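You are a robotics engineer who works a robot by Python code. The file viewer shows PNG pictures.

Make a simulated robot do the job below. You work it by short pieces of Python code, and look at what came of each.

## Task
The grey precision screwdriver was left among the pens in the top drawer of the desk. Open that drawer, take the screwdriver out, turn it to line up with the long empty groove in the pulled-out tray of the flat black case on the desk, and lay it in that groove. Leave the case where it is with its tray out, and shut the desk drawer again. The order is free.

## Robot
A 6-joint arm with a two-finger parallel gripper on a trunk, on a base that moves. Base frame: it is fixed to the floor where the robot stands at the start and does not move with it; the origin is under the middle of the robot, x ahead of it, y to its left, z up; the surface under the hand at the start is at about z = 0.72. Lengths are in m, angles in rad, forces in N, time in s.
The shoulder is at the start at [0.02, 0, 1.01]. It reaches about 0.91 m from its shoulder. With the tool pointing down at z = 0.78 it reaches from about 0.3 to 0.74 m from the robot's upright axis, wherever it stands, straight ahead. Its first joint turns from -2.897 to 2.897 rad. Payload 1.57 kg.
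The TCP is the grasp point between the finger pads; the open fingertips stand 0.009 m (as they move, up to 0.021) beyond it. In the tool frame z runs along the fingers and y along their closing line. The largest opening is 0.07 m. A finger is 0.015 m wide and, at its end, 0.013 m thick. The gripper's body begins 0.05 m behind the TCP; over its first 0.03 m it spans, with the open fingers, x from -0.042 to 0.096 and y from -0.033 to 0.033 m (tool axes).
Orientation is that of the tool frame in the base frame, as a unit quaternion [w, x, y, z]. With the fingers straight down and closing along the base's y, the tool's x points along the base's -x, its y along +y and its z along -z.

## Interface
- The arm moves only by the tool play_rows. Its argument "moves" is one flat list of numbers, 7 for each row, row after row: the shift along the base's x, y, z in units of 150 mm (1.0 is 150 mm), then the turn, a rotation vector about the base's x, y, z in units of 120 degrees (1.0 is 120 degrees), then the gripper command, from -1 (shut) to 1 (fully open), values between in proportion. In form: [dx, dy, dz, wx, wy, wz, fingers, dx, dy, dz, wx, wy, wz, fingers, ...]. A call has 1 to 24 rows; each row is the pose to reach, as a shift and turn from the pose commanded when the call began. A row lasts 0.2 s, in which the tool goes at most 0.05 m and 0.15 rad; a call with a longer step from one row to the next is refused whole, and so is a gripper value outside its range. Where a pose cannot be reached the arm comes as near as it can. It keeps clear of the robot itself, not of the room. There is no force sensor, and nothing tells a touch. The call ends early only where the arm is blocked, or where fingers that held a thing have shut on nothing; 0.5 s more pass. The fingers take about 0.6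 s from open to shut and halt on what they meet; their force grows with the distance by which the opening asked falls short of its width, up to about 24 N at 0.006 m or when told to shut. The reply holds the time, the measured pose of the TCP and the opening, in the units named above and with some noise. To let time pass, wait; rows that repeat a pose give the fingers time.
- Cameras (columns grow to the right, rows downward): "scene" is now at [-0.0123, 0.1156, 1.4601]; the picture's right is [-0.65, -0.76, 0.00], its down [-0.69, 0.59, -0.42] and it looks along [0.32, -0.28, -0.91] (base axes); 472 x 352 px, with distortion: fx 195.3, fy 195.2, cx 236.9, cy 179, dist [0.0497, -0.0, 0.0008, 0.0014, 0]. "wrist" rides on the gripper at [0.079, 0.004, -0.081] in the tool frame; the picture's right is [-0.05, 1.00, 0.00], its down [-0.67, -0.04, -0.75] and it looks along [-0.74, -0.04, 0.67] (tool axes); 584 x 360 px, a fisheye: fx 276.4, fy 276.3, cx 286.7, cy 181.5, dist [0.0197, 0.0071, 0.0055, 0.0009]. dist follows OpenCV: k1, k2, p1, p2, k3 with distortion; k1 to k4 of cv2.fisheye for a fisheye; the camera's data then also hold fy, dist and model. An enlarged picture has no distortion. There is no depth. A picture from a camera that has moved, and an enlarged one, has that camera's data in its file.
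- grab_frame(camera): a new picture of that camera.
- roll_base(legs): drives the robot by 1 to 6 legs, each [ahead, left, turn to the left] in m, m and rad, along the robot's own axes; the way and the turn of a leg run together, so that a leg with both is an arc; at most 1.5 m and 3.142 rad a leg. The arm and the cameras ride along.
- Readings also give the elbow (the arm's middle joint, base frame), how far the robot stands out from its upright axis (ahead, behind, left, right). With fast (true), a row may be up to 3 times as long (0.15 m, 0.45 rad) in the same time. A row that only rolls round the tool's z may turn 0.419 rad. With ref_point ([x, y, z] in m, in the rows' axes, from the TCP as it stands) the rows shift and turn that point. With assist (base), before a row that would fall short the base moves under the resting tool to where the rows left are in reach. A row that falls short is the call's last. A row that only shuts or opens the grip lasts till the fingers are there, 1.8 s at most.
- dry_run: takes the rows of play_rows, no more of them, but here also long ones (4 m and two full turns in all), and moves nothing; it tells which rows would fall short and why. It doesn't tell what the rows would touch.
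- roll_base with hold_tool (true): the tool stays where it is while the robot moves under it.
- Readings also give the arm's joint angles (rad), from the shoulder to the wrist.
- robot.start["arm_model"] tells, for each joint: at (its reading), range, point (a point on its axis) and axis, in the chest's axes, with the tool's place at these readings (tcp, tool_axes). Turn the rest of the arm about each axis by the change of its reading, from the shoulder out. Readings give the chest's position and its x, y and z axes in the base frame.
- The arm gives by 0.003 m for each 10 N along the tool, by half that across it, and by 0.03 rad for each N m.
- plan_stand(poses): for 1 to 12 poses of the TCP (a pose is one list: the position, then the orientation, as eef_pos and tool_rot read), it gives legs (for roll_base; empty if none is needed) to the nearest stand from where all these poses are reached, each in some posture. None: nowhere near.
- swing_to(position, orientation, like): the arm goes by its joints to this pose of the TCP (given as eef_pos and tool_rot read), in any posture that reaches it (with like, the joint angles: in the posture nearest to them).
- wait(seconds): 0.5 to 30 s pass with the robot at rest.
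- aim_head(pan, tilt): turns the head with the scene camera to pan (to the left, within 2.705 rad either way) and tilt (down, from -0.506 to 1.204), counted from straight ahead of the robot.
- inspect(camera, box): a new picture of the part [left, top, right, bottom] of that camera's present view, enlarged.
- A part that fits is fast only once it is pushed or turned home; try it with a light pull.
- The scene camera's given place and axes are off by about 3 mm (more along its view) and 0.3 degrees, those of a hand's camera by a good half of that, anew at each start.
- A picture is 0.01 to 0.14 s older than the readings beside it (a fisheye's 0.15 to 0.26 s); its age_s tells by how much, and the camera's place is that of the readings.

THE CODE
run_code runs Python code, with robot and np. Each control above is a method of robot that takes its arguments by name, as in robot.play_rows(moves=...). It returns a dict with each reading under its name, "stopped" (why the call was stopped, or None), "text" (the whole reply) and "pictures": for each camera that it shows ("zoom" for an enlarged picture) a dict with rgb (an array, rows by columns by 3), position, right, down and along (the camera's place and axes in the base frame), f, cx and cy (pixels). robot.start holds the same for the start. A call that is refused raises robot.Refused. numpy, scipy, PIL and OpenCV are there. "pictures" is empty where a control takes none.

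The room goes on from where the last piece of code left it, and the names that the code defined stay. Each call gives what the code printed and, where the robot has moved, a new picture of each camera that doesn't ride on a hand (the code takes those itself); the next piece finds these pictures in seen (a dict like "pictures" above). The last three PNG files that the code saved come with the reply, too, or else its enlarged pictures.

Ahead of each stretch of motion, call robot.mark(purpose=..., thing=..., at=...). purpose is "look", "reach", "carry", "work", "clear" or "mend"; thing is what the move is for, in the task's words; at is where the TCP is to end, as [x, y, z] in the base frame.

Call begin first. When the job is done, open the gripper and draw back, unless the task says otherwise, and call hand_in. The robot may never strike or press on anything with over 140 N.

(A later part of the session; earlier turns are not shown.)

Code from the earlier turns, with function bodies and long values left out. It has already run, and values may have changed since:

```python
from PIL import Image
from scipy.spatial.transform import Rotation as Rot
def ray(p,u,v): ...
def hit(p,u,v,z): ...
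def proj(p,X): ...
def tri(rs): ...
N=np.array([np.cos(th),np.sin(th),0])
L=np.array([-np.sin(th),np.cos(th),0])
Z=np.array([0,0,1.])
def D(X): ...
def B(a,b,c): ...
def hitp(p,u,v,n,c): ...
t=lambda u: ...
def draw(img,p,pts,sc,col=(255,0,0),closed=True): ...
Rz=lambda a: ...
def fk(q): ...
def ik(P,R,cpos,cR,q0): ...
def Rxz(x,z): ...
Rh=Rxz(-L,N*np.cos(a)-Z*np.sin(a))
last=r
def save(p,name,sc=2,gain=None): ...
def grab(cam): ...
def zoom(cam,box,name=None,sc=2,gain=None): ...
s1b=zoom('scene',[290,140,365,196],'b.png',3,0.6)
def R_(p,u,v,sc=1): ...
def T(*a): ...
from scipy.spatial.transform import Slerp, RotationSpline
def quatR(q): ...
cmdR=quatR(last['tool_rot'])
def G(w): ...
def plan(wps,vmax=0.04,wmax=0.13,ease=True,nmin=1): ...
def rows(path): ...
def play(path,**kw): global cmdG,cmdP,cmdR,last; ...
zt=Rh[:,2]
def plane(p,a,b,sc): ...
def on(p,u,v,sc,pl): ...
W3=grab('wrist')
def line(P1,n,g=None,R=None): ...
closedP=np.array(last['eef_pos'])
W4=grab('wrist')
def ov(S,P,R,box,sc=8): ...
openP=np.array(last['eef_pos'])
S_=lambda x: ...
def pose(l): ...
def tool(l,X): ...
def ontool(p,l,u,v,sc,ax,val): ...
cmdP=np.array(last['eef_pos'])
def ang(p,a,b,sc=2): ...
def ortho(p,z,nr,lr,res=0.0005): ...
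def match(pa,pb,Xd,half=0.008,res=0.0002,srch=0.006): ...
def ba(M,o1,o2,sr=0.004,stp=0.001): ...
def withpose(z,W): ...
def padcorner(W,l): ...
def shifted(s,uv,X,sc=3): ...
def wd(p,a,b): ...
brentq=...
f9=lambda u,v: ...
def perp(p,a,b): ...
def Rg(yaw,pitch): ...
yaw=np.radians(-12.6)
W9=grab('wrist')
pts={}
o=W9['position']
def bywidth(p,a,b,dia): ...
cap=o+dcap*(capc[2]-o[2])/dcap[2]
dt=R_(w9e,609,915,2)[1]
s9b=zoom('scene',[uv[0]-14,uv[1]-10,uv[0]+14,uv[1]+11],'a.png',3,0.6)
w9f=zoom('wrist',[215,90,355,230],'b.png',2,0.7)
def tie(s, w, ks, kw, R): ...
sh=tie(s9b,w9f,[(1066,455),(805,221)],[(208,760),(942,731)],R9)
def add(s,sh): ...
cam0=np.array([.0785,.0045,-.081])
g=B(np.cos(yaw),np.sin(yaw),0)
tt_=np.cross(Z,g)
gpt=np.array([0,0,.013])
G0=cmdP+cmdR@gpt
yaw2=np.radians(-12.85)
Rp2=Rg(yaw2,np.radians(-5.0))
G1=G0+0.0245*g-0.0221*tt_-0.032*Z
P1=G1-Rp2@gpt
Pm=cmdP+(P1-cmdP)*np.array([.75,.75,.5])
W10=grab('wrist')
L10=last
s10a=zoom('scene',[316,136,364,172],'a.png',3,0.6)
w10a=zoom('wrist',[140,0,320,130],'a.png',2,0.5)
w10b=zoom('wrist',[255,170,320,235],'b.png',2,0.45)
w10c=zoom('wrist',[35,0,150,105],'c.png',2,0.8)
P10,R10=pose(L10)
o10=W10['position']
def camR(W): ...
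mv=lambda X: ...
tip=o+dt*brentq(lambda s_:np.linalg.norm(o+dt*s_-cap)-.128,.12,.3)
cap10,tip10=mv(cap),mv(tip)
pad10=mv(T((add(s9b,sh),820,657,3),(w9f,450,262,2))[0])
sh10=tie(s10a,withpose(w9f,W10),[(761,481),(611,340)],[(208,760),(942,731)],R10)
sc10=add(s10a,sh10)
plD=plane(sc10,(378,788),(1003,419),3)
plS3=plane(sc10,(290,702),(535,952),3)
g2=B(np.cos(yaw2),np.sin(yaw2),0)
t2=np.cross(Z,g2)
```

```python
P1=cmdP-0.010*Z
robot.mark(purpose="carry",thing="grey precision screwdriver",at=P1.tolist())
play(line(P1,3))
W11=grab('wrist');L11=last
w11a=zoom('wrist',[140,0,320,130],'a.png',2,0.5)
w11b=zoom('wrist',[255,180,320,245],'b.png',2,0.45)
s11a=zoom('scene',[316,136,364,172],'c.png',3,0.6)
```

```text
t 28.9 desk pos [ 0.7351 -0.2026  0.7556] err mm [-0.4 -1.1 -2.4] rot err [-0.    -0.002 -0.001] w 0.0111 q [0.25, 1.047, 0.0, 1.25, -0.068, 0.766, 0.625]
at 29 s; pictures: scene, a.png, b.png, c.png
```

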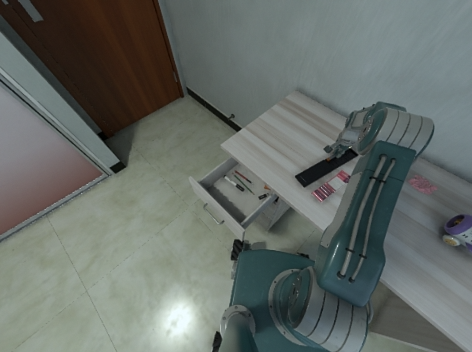

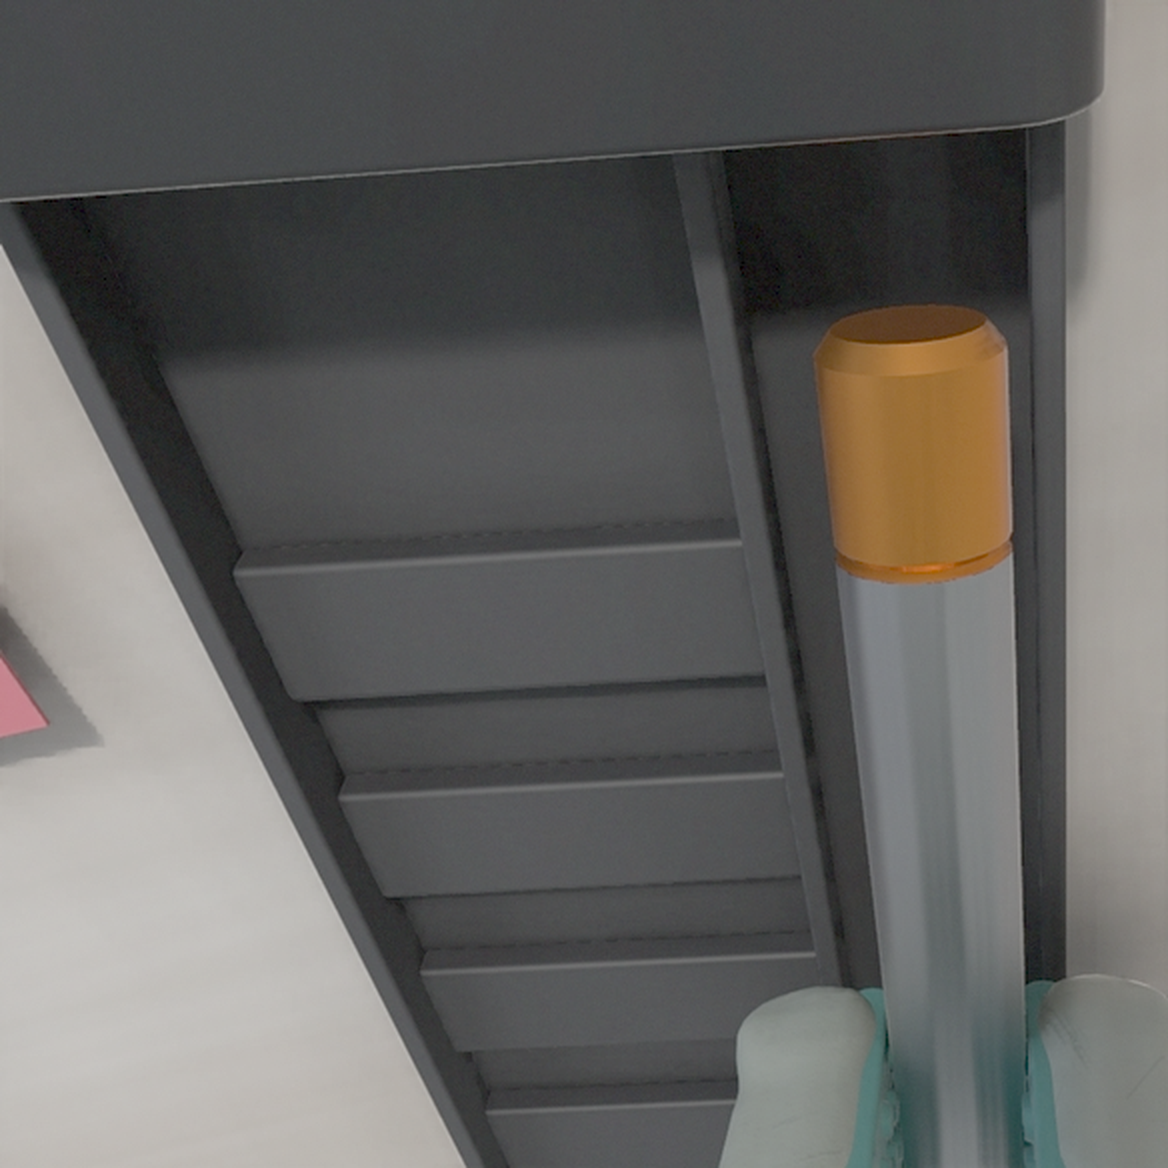

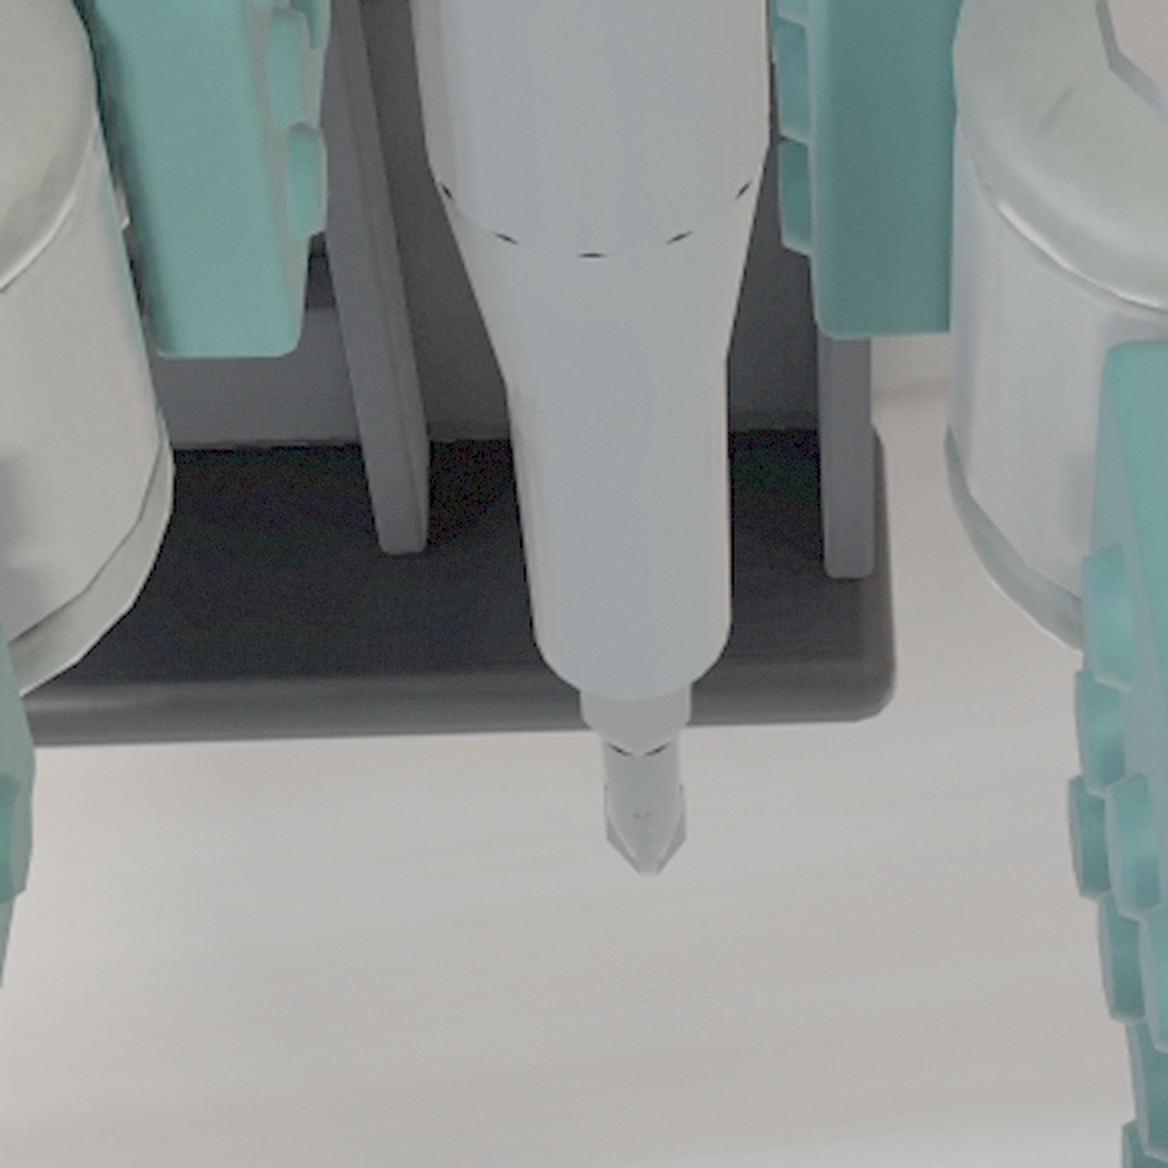

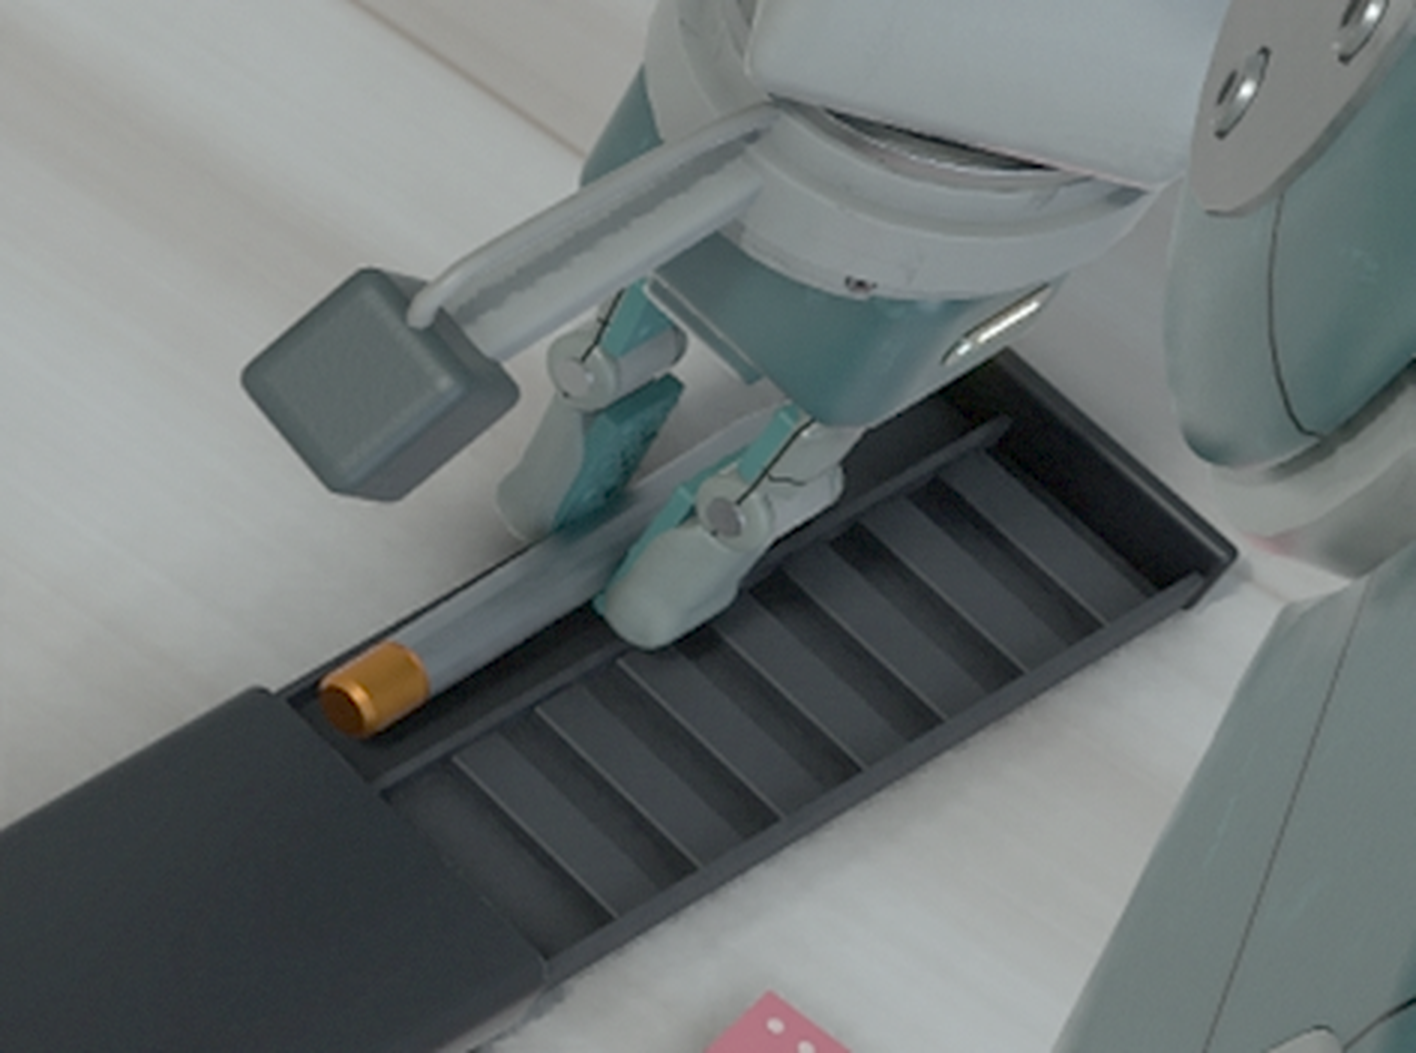

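```python
P1=cmdP-0.001*Z-0.001*t2
robot.mark(purpose="clear",thing="grey precision screwdriver",at=P1.tolist())
play([(P1,cmdR,-1),(P1,cmdR,G(.016))])
W12=grab('wrist');save(W12,'w.png',2,0.6)
w12b=zoom('wrist',[255,170,320,235],'b.png',2,0.45)
s12a=zoom('scene',[316,136,364,172],'c.png',3,0.6)
```

```text
t 29.9 desk pos [ 0.7364 -0.2032  0.755 ] err mm [ 1.1 -0.7 -2. ] rot err [-0.    -0.002 -0.001] w 0.016 q [0.253, 1.051, 0.0, 1.248, -0.068, 0.766, 0.623]
at 30 s; pictures: scene, w.png, b.png, c.png
```

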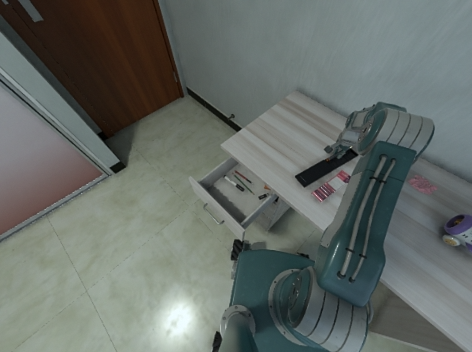

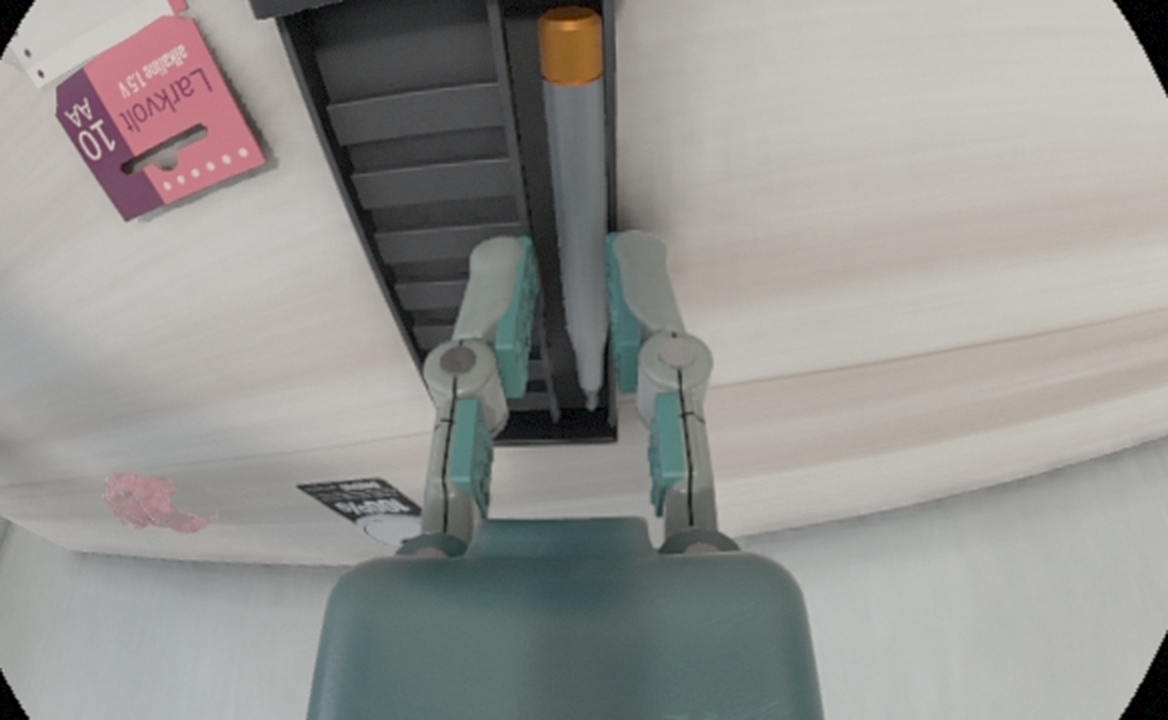

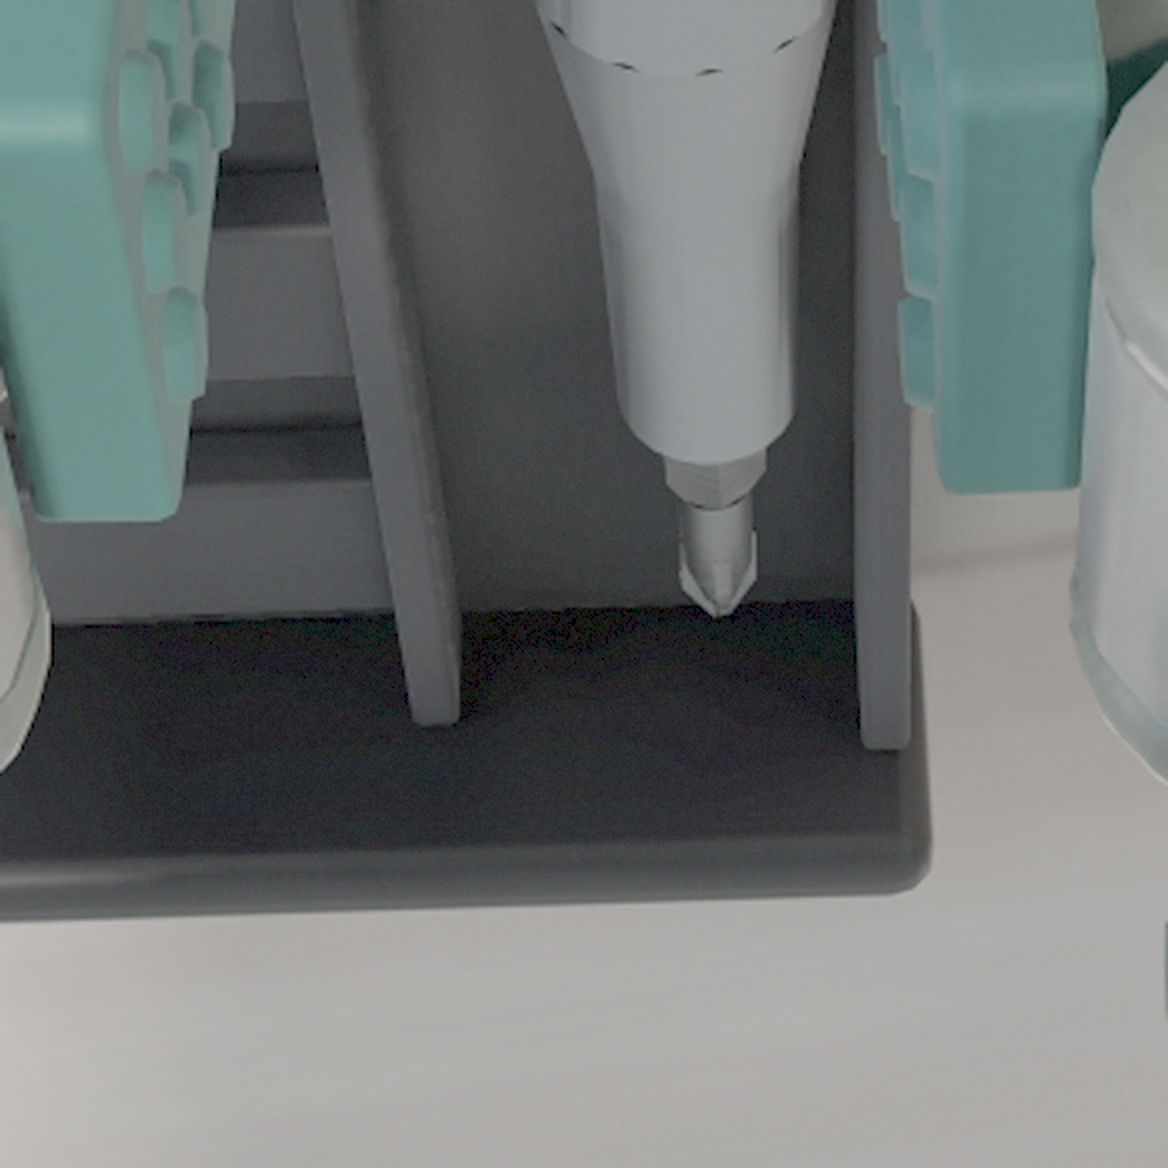

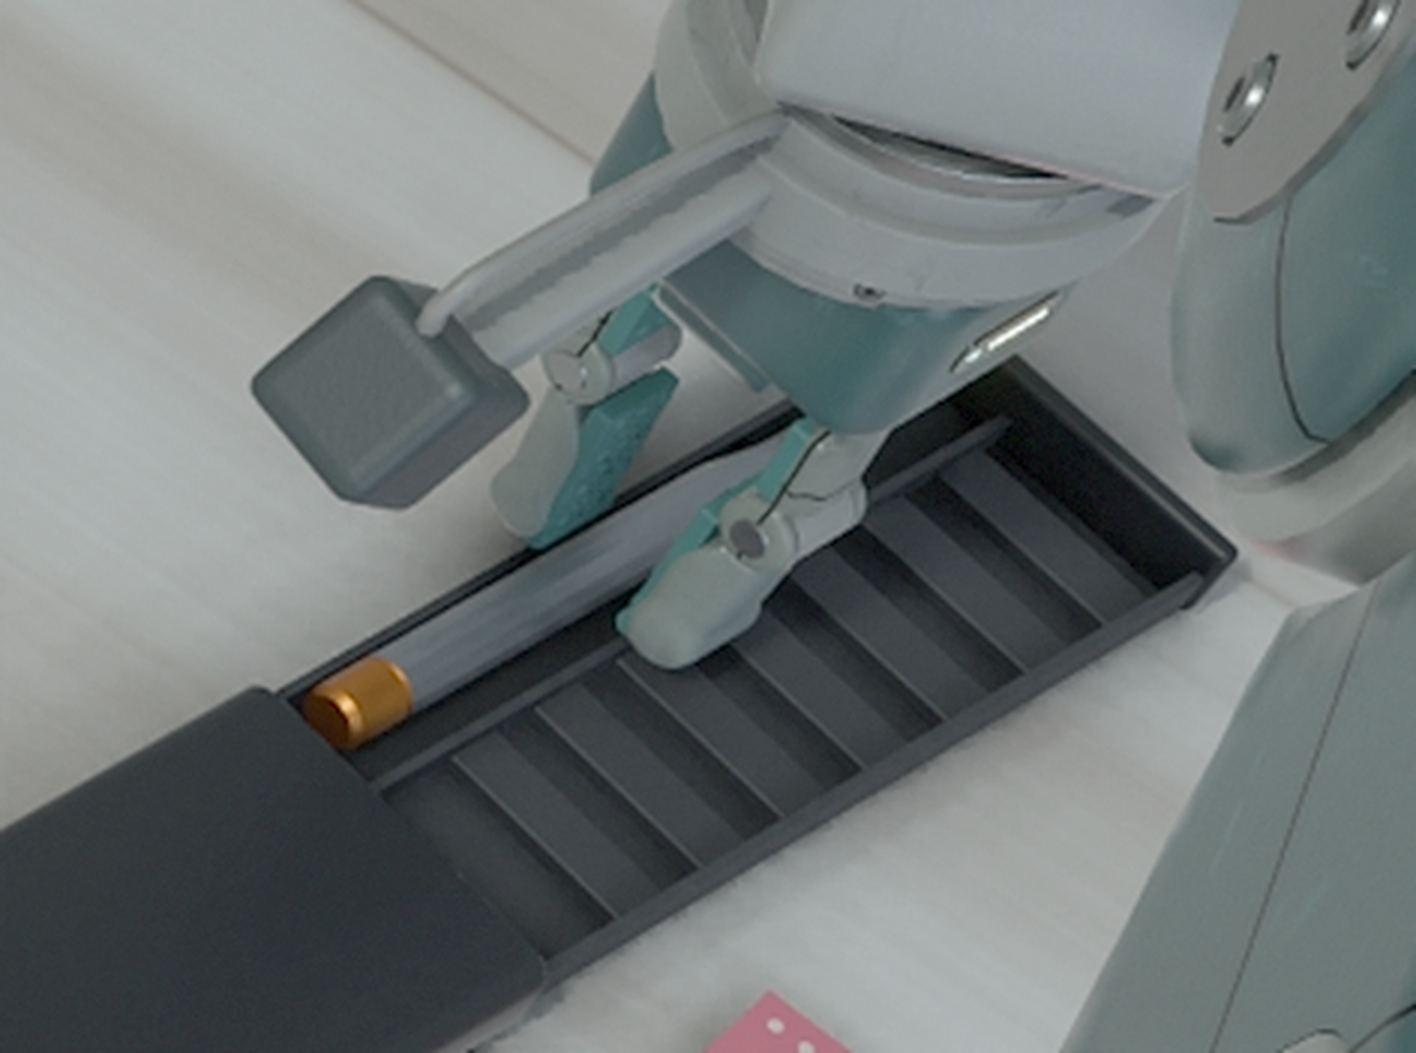

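```python
sl2=Slerp([0,1],Rot.from_matrix([cmdR,Rh]));S2_=lambda x:sl2(x).as_matrix()
pre2=openP-0.042*zt
path=plan([(cmdP+B(-.004,.001,.04),cmdR,G(.02)),(B(.64,-.17,.84),S2_(.12),G(.032)),(B(.36,-.06,.82),S2_(.48),G(.032)),(B(.17,.005,.765),S2_(.76),G(.032)),(B(.098,.02,.69),S2_(.93),G(.032)),(pre2,Rh,G(.032))],vmax=0.042)
print(len(path),robot.dry_run(moves=rows(path))['text'])
cpos=np.array(last['chest position']);cR=np.array(last['chest axes']).T;q=np.array(last['joint angles'])
for P,R,g_ in path:
    q,e=ik(P,R,cpos,cR,q)
    print(D(P).round(3),'tips',D(P+R@[0,.029,.021]).round(3),D(P+R@[0,-.029,.021]).round(3),'cam',D(P+R@[.107,0,-.06]).round(3),q.round(2))
```

```text
23 every row is in reach
[ 0.735 -0.202  0.775] tips [ 0.743 -0.174  0.754] [ 0.73  -0.231  0.754] cam [ 0.626 -0.177  0.826] [ 0.25  1.02  0.    1.25 -0.07  0.8   0.62]
[ 0.729 -0.201  0.802] tips [ 0.738 -0.173  0.781] [ 0.725 -0.23   0.781] cam [ 0.62  -0.176  0.852] [ 0.24  0.96  0.    1.28 -0.07  0.82  0.63]
[ 0.701 -0.191  0.824] tips [ 0.708 -0.164  0.802] [ 0.698 -0.221  0.804] cam [ 0.589 -0.171  0.87 ] [ 0.2   0.86  0.    1.41 -0.14  0.78  0.67]
[ 0.658 -0.177  0.838] tips [ 0.664 -0.15   0.815] [ 0.659 -0.208  0.82 ] cam [ 0.543 -0.162  0.878] [ 0.12  0.76  0.    1.58 -0.26  0.72  0.75]
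[ 0.621 -0.163  0.84 ] tips [ 0.626 -0.138  0.815] [ 0.625 -0.195  0.824] cam [ 0.503 -0.157  0.874] [ 0.04  0.7   0.    1.71 -0.41  0.67  0.87]
[ 0.585 -0.149  0.839] tips [ 0.589 -0.125  0.813] [ 0.592 -0.181  0.825] cam [ 0.466 -0.15   0.868] [-0.04  0.65  0.    1.81 -0.56  0.64  1.  ]
[ 0.548 -0.134  0.837] tips [ 0.551 -0.111  0.81 ] [ 0.558 -0.167  0.826] cam [ 0.428 -0.143  0.862] [-0.14  0.62  0.    1.9  -0.7   0.64  1.14]
[ 0.511 -0.119  0.835] tips [ 0.513 -0.097  0.807] [ 0.524 -0.151  0.826] cam [ 0.391 -0.135  0.856] [-0.24  0.6   0.    1.97 -0.81  0.66  1.27]
[ 0.473 -0.104  0.832] tips [ 0.475 -0.084  0.803] [ 0.489 -0.136  0.825] cam [ 0.354 -0.127  0.849] [-0.34  0.6   0.    2.02 -0.89  0.69  1.38]
[ 0.436 -0.089  0.828] tips [ 0.438 -0.07   0.798] [ 0.453 -0.12   0.823] cam [ 0.318 -0.119  0.843] [-0.45  0.6   0.    2.06 -0.94  0.74  1.46]
[ 0.398 -0.074  0.824] tips [ 0.4   -0.057  0.793] [ 0.418 -0.104  0.821] cam [ 0.282 -0.111  0.837] [-0.56  0.62  0.    2.07 -0.97  0.79  1.52]
[ 0.361 -0.061  0.82 ] tips [ 0.363 -0.044  0.788] [ 0.383 -0.089  0.819] cam [ 0.247 -0.104  0.831] [-0.68  0.64  0.    2.08 -0.98  0.85  1.56]
[ 0.324 -0.047  0.815] tips [ 0.326 -0.032  0.782] [ 0.348 -0.074  0.816] cam [ 0.213 -0.098  0.823] [-0.79  0.67  0.    2.07 -0.97  0.91  1.59]
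[ 0.285 -0.033  0.807] tips [ 0.288 -0.019  0.773] [ 0.311 -0.057  0.81 ] cam [ 0.178 -0.091  0.814] [-0.9   0.72  0.    2.03 -0.96  0.98  1.59]
[ 0.247 -0.019  0.796] tips [ 0.25  -0.007  0.762] [ 0.275 -0.041  0.802] cam [ 0.144 -0.085  0.803] [-1.01  0.78  0.    1.99 -0.94  1.04  1.58]
[ 0.211 -0.007  0.784] tips [0.214 0.003 0.749] [ 0.24  -0.026  0.793] cam [ 0.114 -0.081  0.791] [-1.11  0.85  0.    1.93 -0.93  1.11  1.56]
[0.178 0.003 0.769] tips [0.182 0.01  0.734] [ 0.208 -0.013  0.781] cam [ 0.088 -0.079  0.777] [-1.19  0.93  0.    1.86 -0.93  1.17  1.52]
[0.146 0.01  0.751] tips [0.151 0.016 0.716] [ 0.176 -0.002  0.765] cam [ 0.063 -0.08   0.76 ] [-1.28  1.01  0.    1.79 -0.94  1.24  1.48]
[0.114 0.017 0.724] tips [0.121 0.02  0.689] [0.145 0.008 0.74 ] cam [ 0.04  -0.08   0.736] [-1.36  1.12  0.    1.7  -0.95  1.29  1.43]
[0.098 0.02  0.692] tips [0.106 0.022 0.657] [0.129 0.015 0.71 ] cam [ 0.031 -0.082  0.708] [-1.4   1.22  0.    1.62 -0.98  1.32  1.39]
[0.098 0.021 0.656] tips [0.107 0.021 0.622] [0.128 0.018 0.675] cam [ 0.037 -0.084  0.674] [-1.41  1.32  0.    1.55 -1.02  1.32  1.37]
[0.099 0.021 0.623] tips [0.108 0.021 0.588] [0.129 0.02  0.643] cam [ 0.041 -0.085  0.642] [-1.41  1.42  0.    1.48 -1.05  1.33  1.36]
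[0.1   0.021 0.605] tips [0.11  0.021 0.571] [0.13  0.021 0.625] cam [ 0.044 -0.086  0.625] [-1.41  1.47  0.    1.44 -1.06  1.33  1.35]
at 30 s; pictures: scene
```

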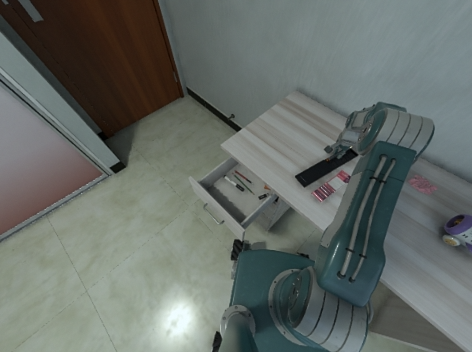

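```python
robot.mark(purpose="reach",thing="top drawer handle",at=openP.tolist())
play(path)
W13=grab('wrist');L13=last;save(W13,'w.png')
s13b=zoom('scene',[320,142,362,174],'b.png',3,0.55)
s13a=zoom('scene',[175,145,295,235],'a.png',3)
```

```text
t 35.7 desk pos [0.1019 0.0176 0.6015] err mm [ 2.  -3.2 -3.5] rot err [-0.005  0.004 -0.004] w 0.0321 q [-1.415, 1.464, 0.0, 1.456, -1.058, 1.323, 1.363]
at 36 s; pictures: scene, w.png, b.png, a.png
```

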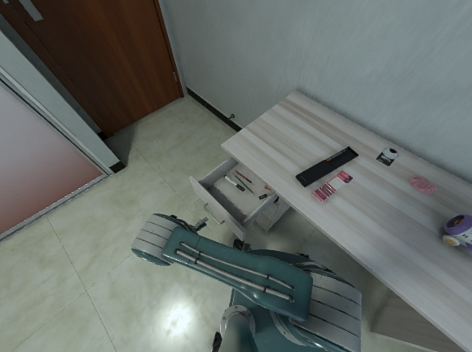

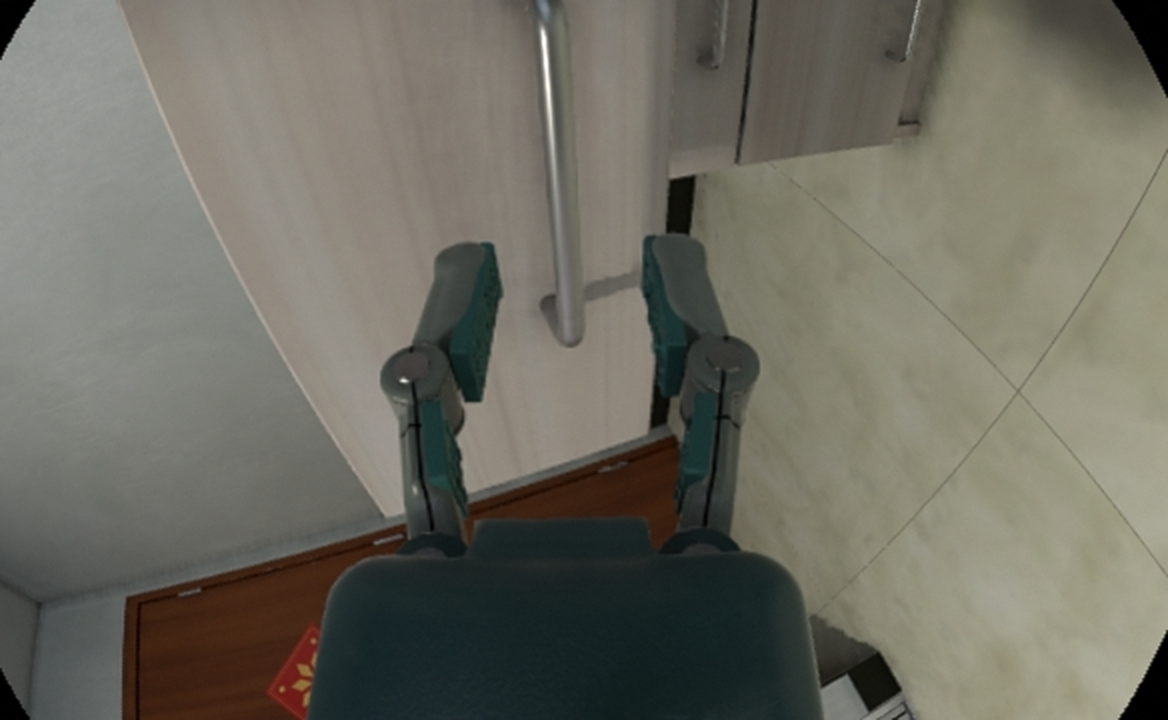

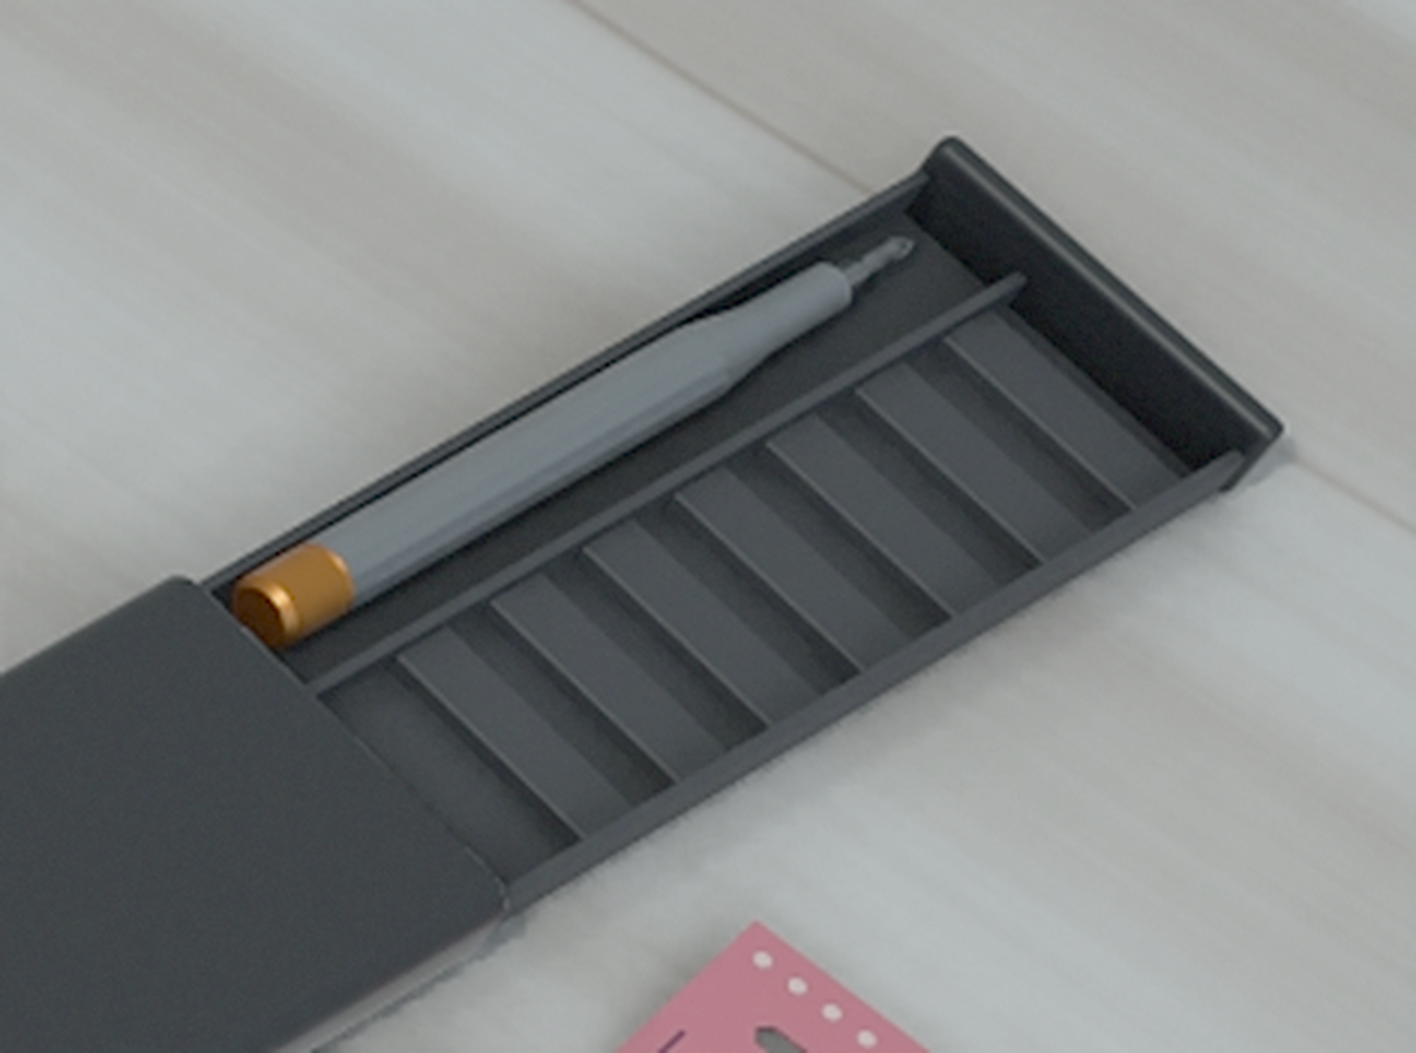

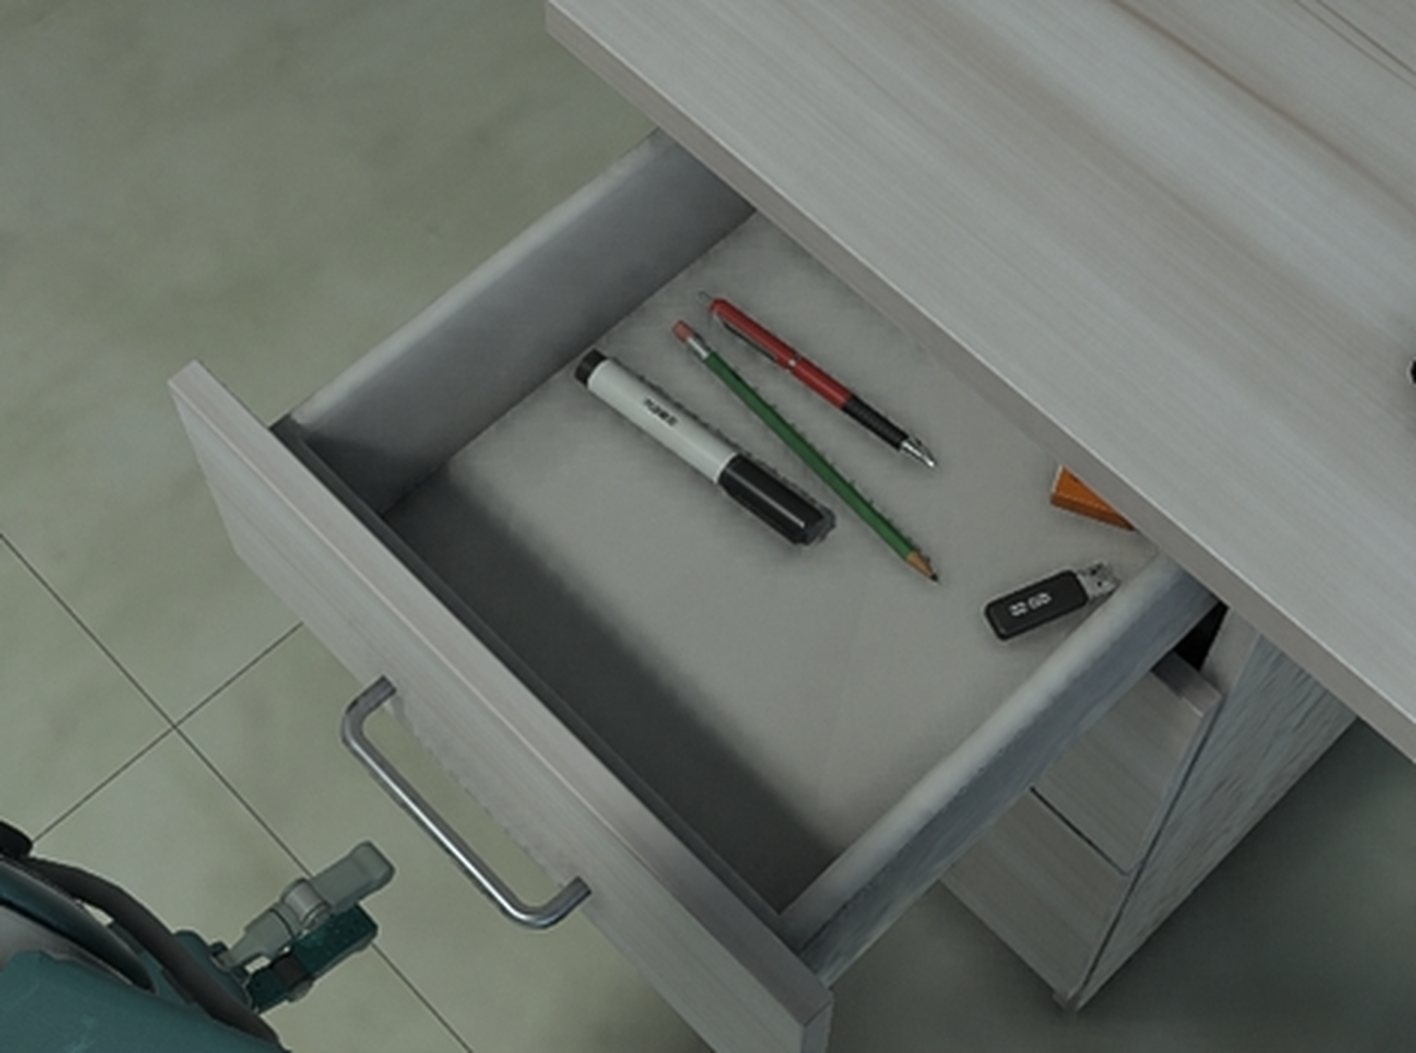

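```python
P13,R13=pose(L13)
Xb=on(W13,562,180,2,(N,0.144));off=R13.T@(Xb-W13['position'])+cam0;print(off)
Xb4=on(W4,569,200,2,(N,0.144));off4=Rh.T@(Xb4-W4['position'])+cam0;print(off4)
dy=float(np.clip(off[1]-off4[1],-.005,.005))
gp3=cmdP+0.040*zt+dy*Rh[:,1]+0.002*L
robot.mark(purpose="reach",thing="top drawer handle",at=gp3.tolist())
play(line(gp3,3)+[(gp3,Rh,-1)])
W14=grab('wrist');save(W14,'w.png')
print(D(openP),D(closedP))
```

```text
[ 0.0085 -0.0025  0.0446]
[0.0271 0.0014 0.0042]
t 37.4 desk pos [0.1399 0.0205 0.5915] err mm [ 1.1 -2.3 -3.5] rot err [-0.003  0.003  0.004] w 0.0089 q [-1.339, 1.482, 0.0, 1.478, -1.148, 1.29, 1.395]
[0.1394 0.0208 0.5906] [0.3963 0.0198 0.5907]
at 37 s; pictures: scene, w.png
```

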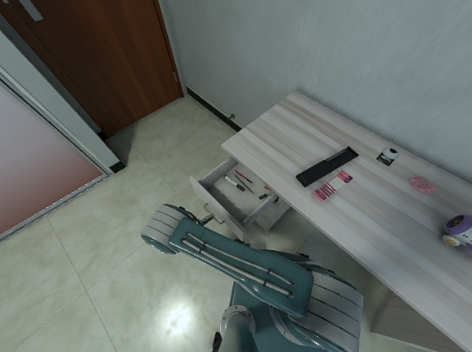

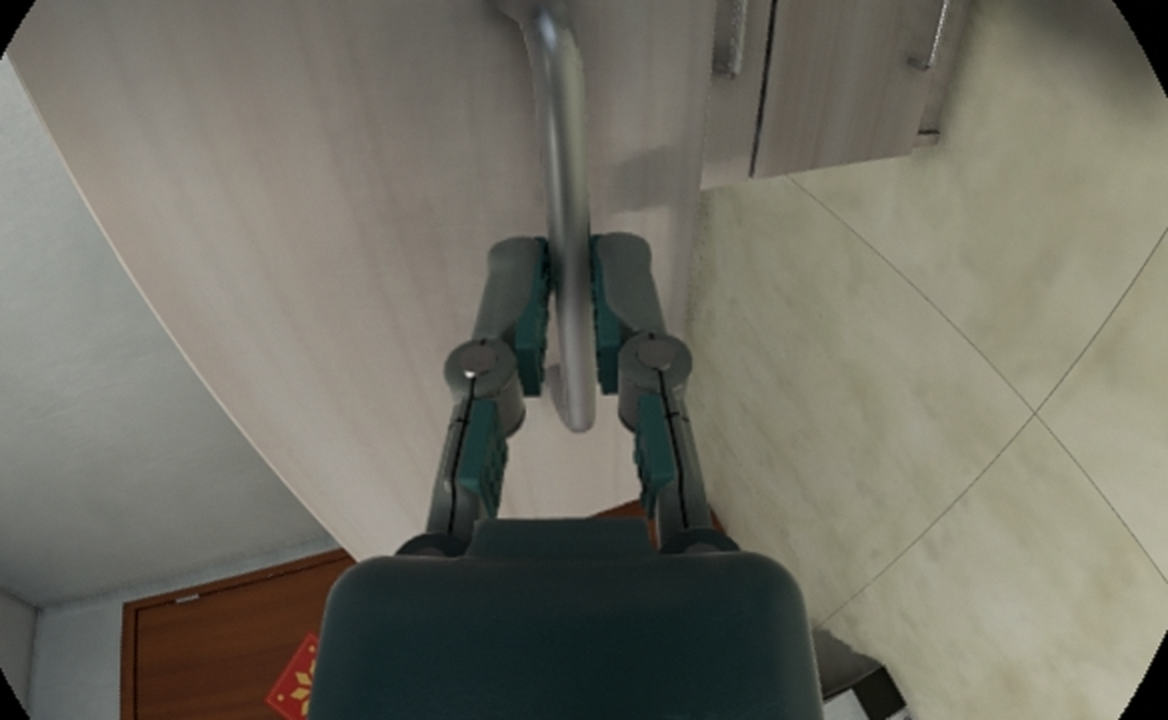

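```python
P1=cmdP+0.2625*N+0.0005*L
robot.mark(purpose="work",thing="top drawer",at=P1.tolist())
play(line(P1,14))
W15=grab('wrist');save(W15,'w.png')
Image.fromarray(np.clip(np.abs(W15['rgb'].astype(int)-W3['rgb'])*4,0,255).astype(np.uint8)).resize((1168,720)).save('d.png')
s15a=zoom('scene',[195,140,295,215],'a.png',3)
```

```text
t 40.5 desk pos [0.3969 0.0226 0.5906] err mm [-4.4 -0.6 -4.4] rot err [-0.004  0.011  0.005] w 0.0089 q [-0.768, 1.463, 0.0, 1.56, -1.73, 1.19, 1.445]
at 41 s; pictures: scene, w.png, d.png, a.png
```

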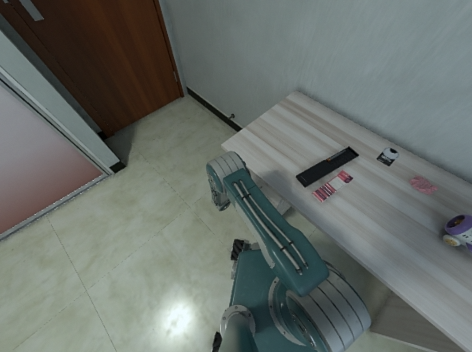

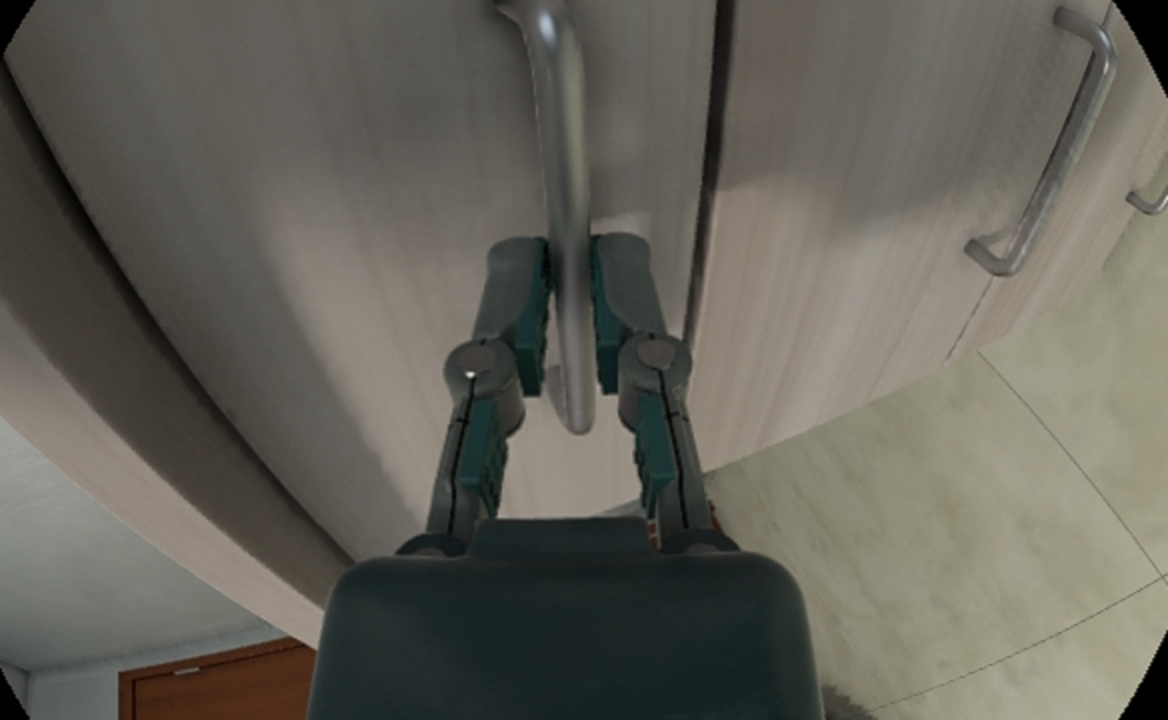

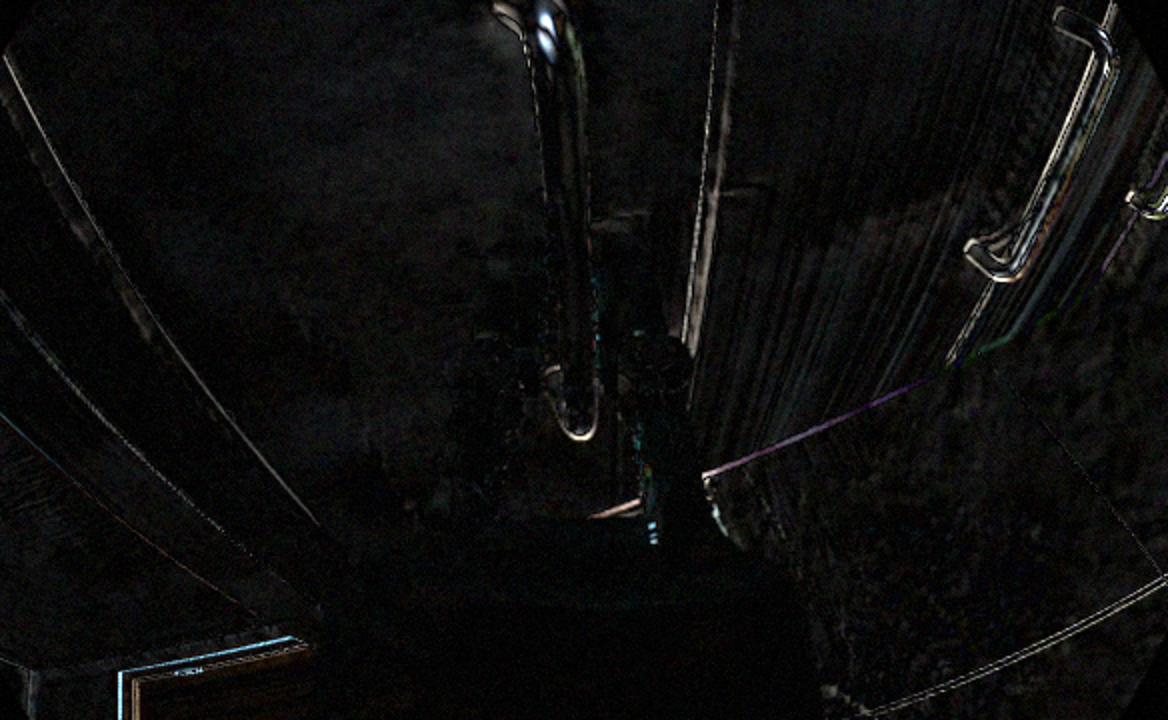

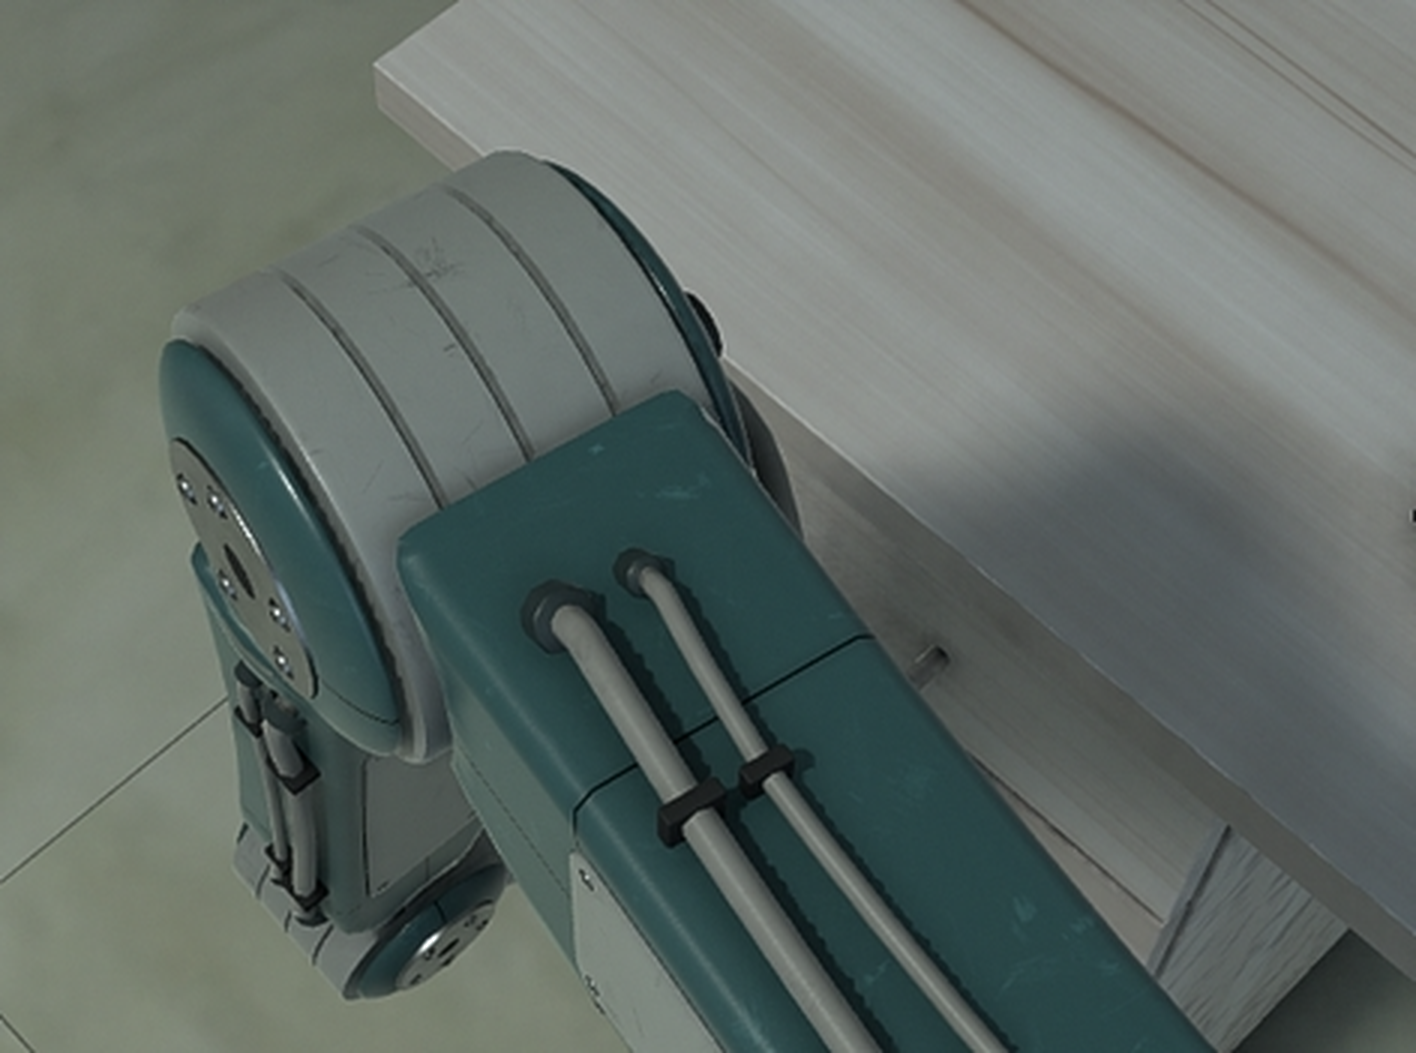

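```python
p0=cmdP-0.004*N
pe=p0-0.16*zt+0.01*Z
robot.mark(purpose="clear",thing="top drawer handle",at=pe.tolist())
path=[(p0,Rh,G(.03)),(p0-0.002*zt,Rh,G(.03))]
for x,w in [(.08,.03),(.25,.035),(.5,.05),(.75,.065),(.93,.07),(1,.07)]: path.append((p0+(pe-p0)*x,Rh,G(w)))
path=[(cmdP.copy(),Rh,G(.022))]+path[1:]
play(path)
W16=grab('wrist');save(W16,'w.png')
s16a=zoom('scene',[195,140,295,215],'a.png',3)
s16b=zoom('scene',[290,140,365,196],'b.png',3,0.6)
```

```text
t 42.7 desk pos [0.2463 0.0197 0.6572] err mm [-0.7 -3.6 -2.5] rot err [-0.006 -0.     0.008] w 0.07 q [-1.112, 1.283, 0.0, 1.744, -1.393, 1.241, 1.449]
at 43 s; pictures: scene, w.png, a.png, b.png
```

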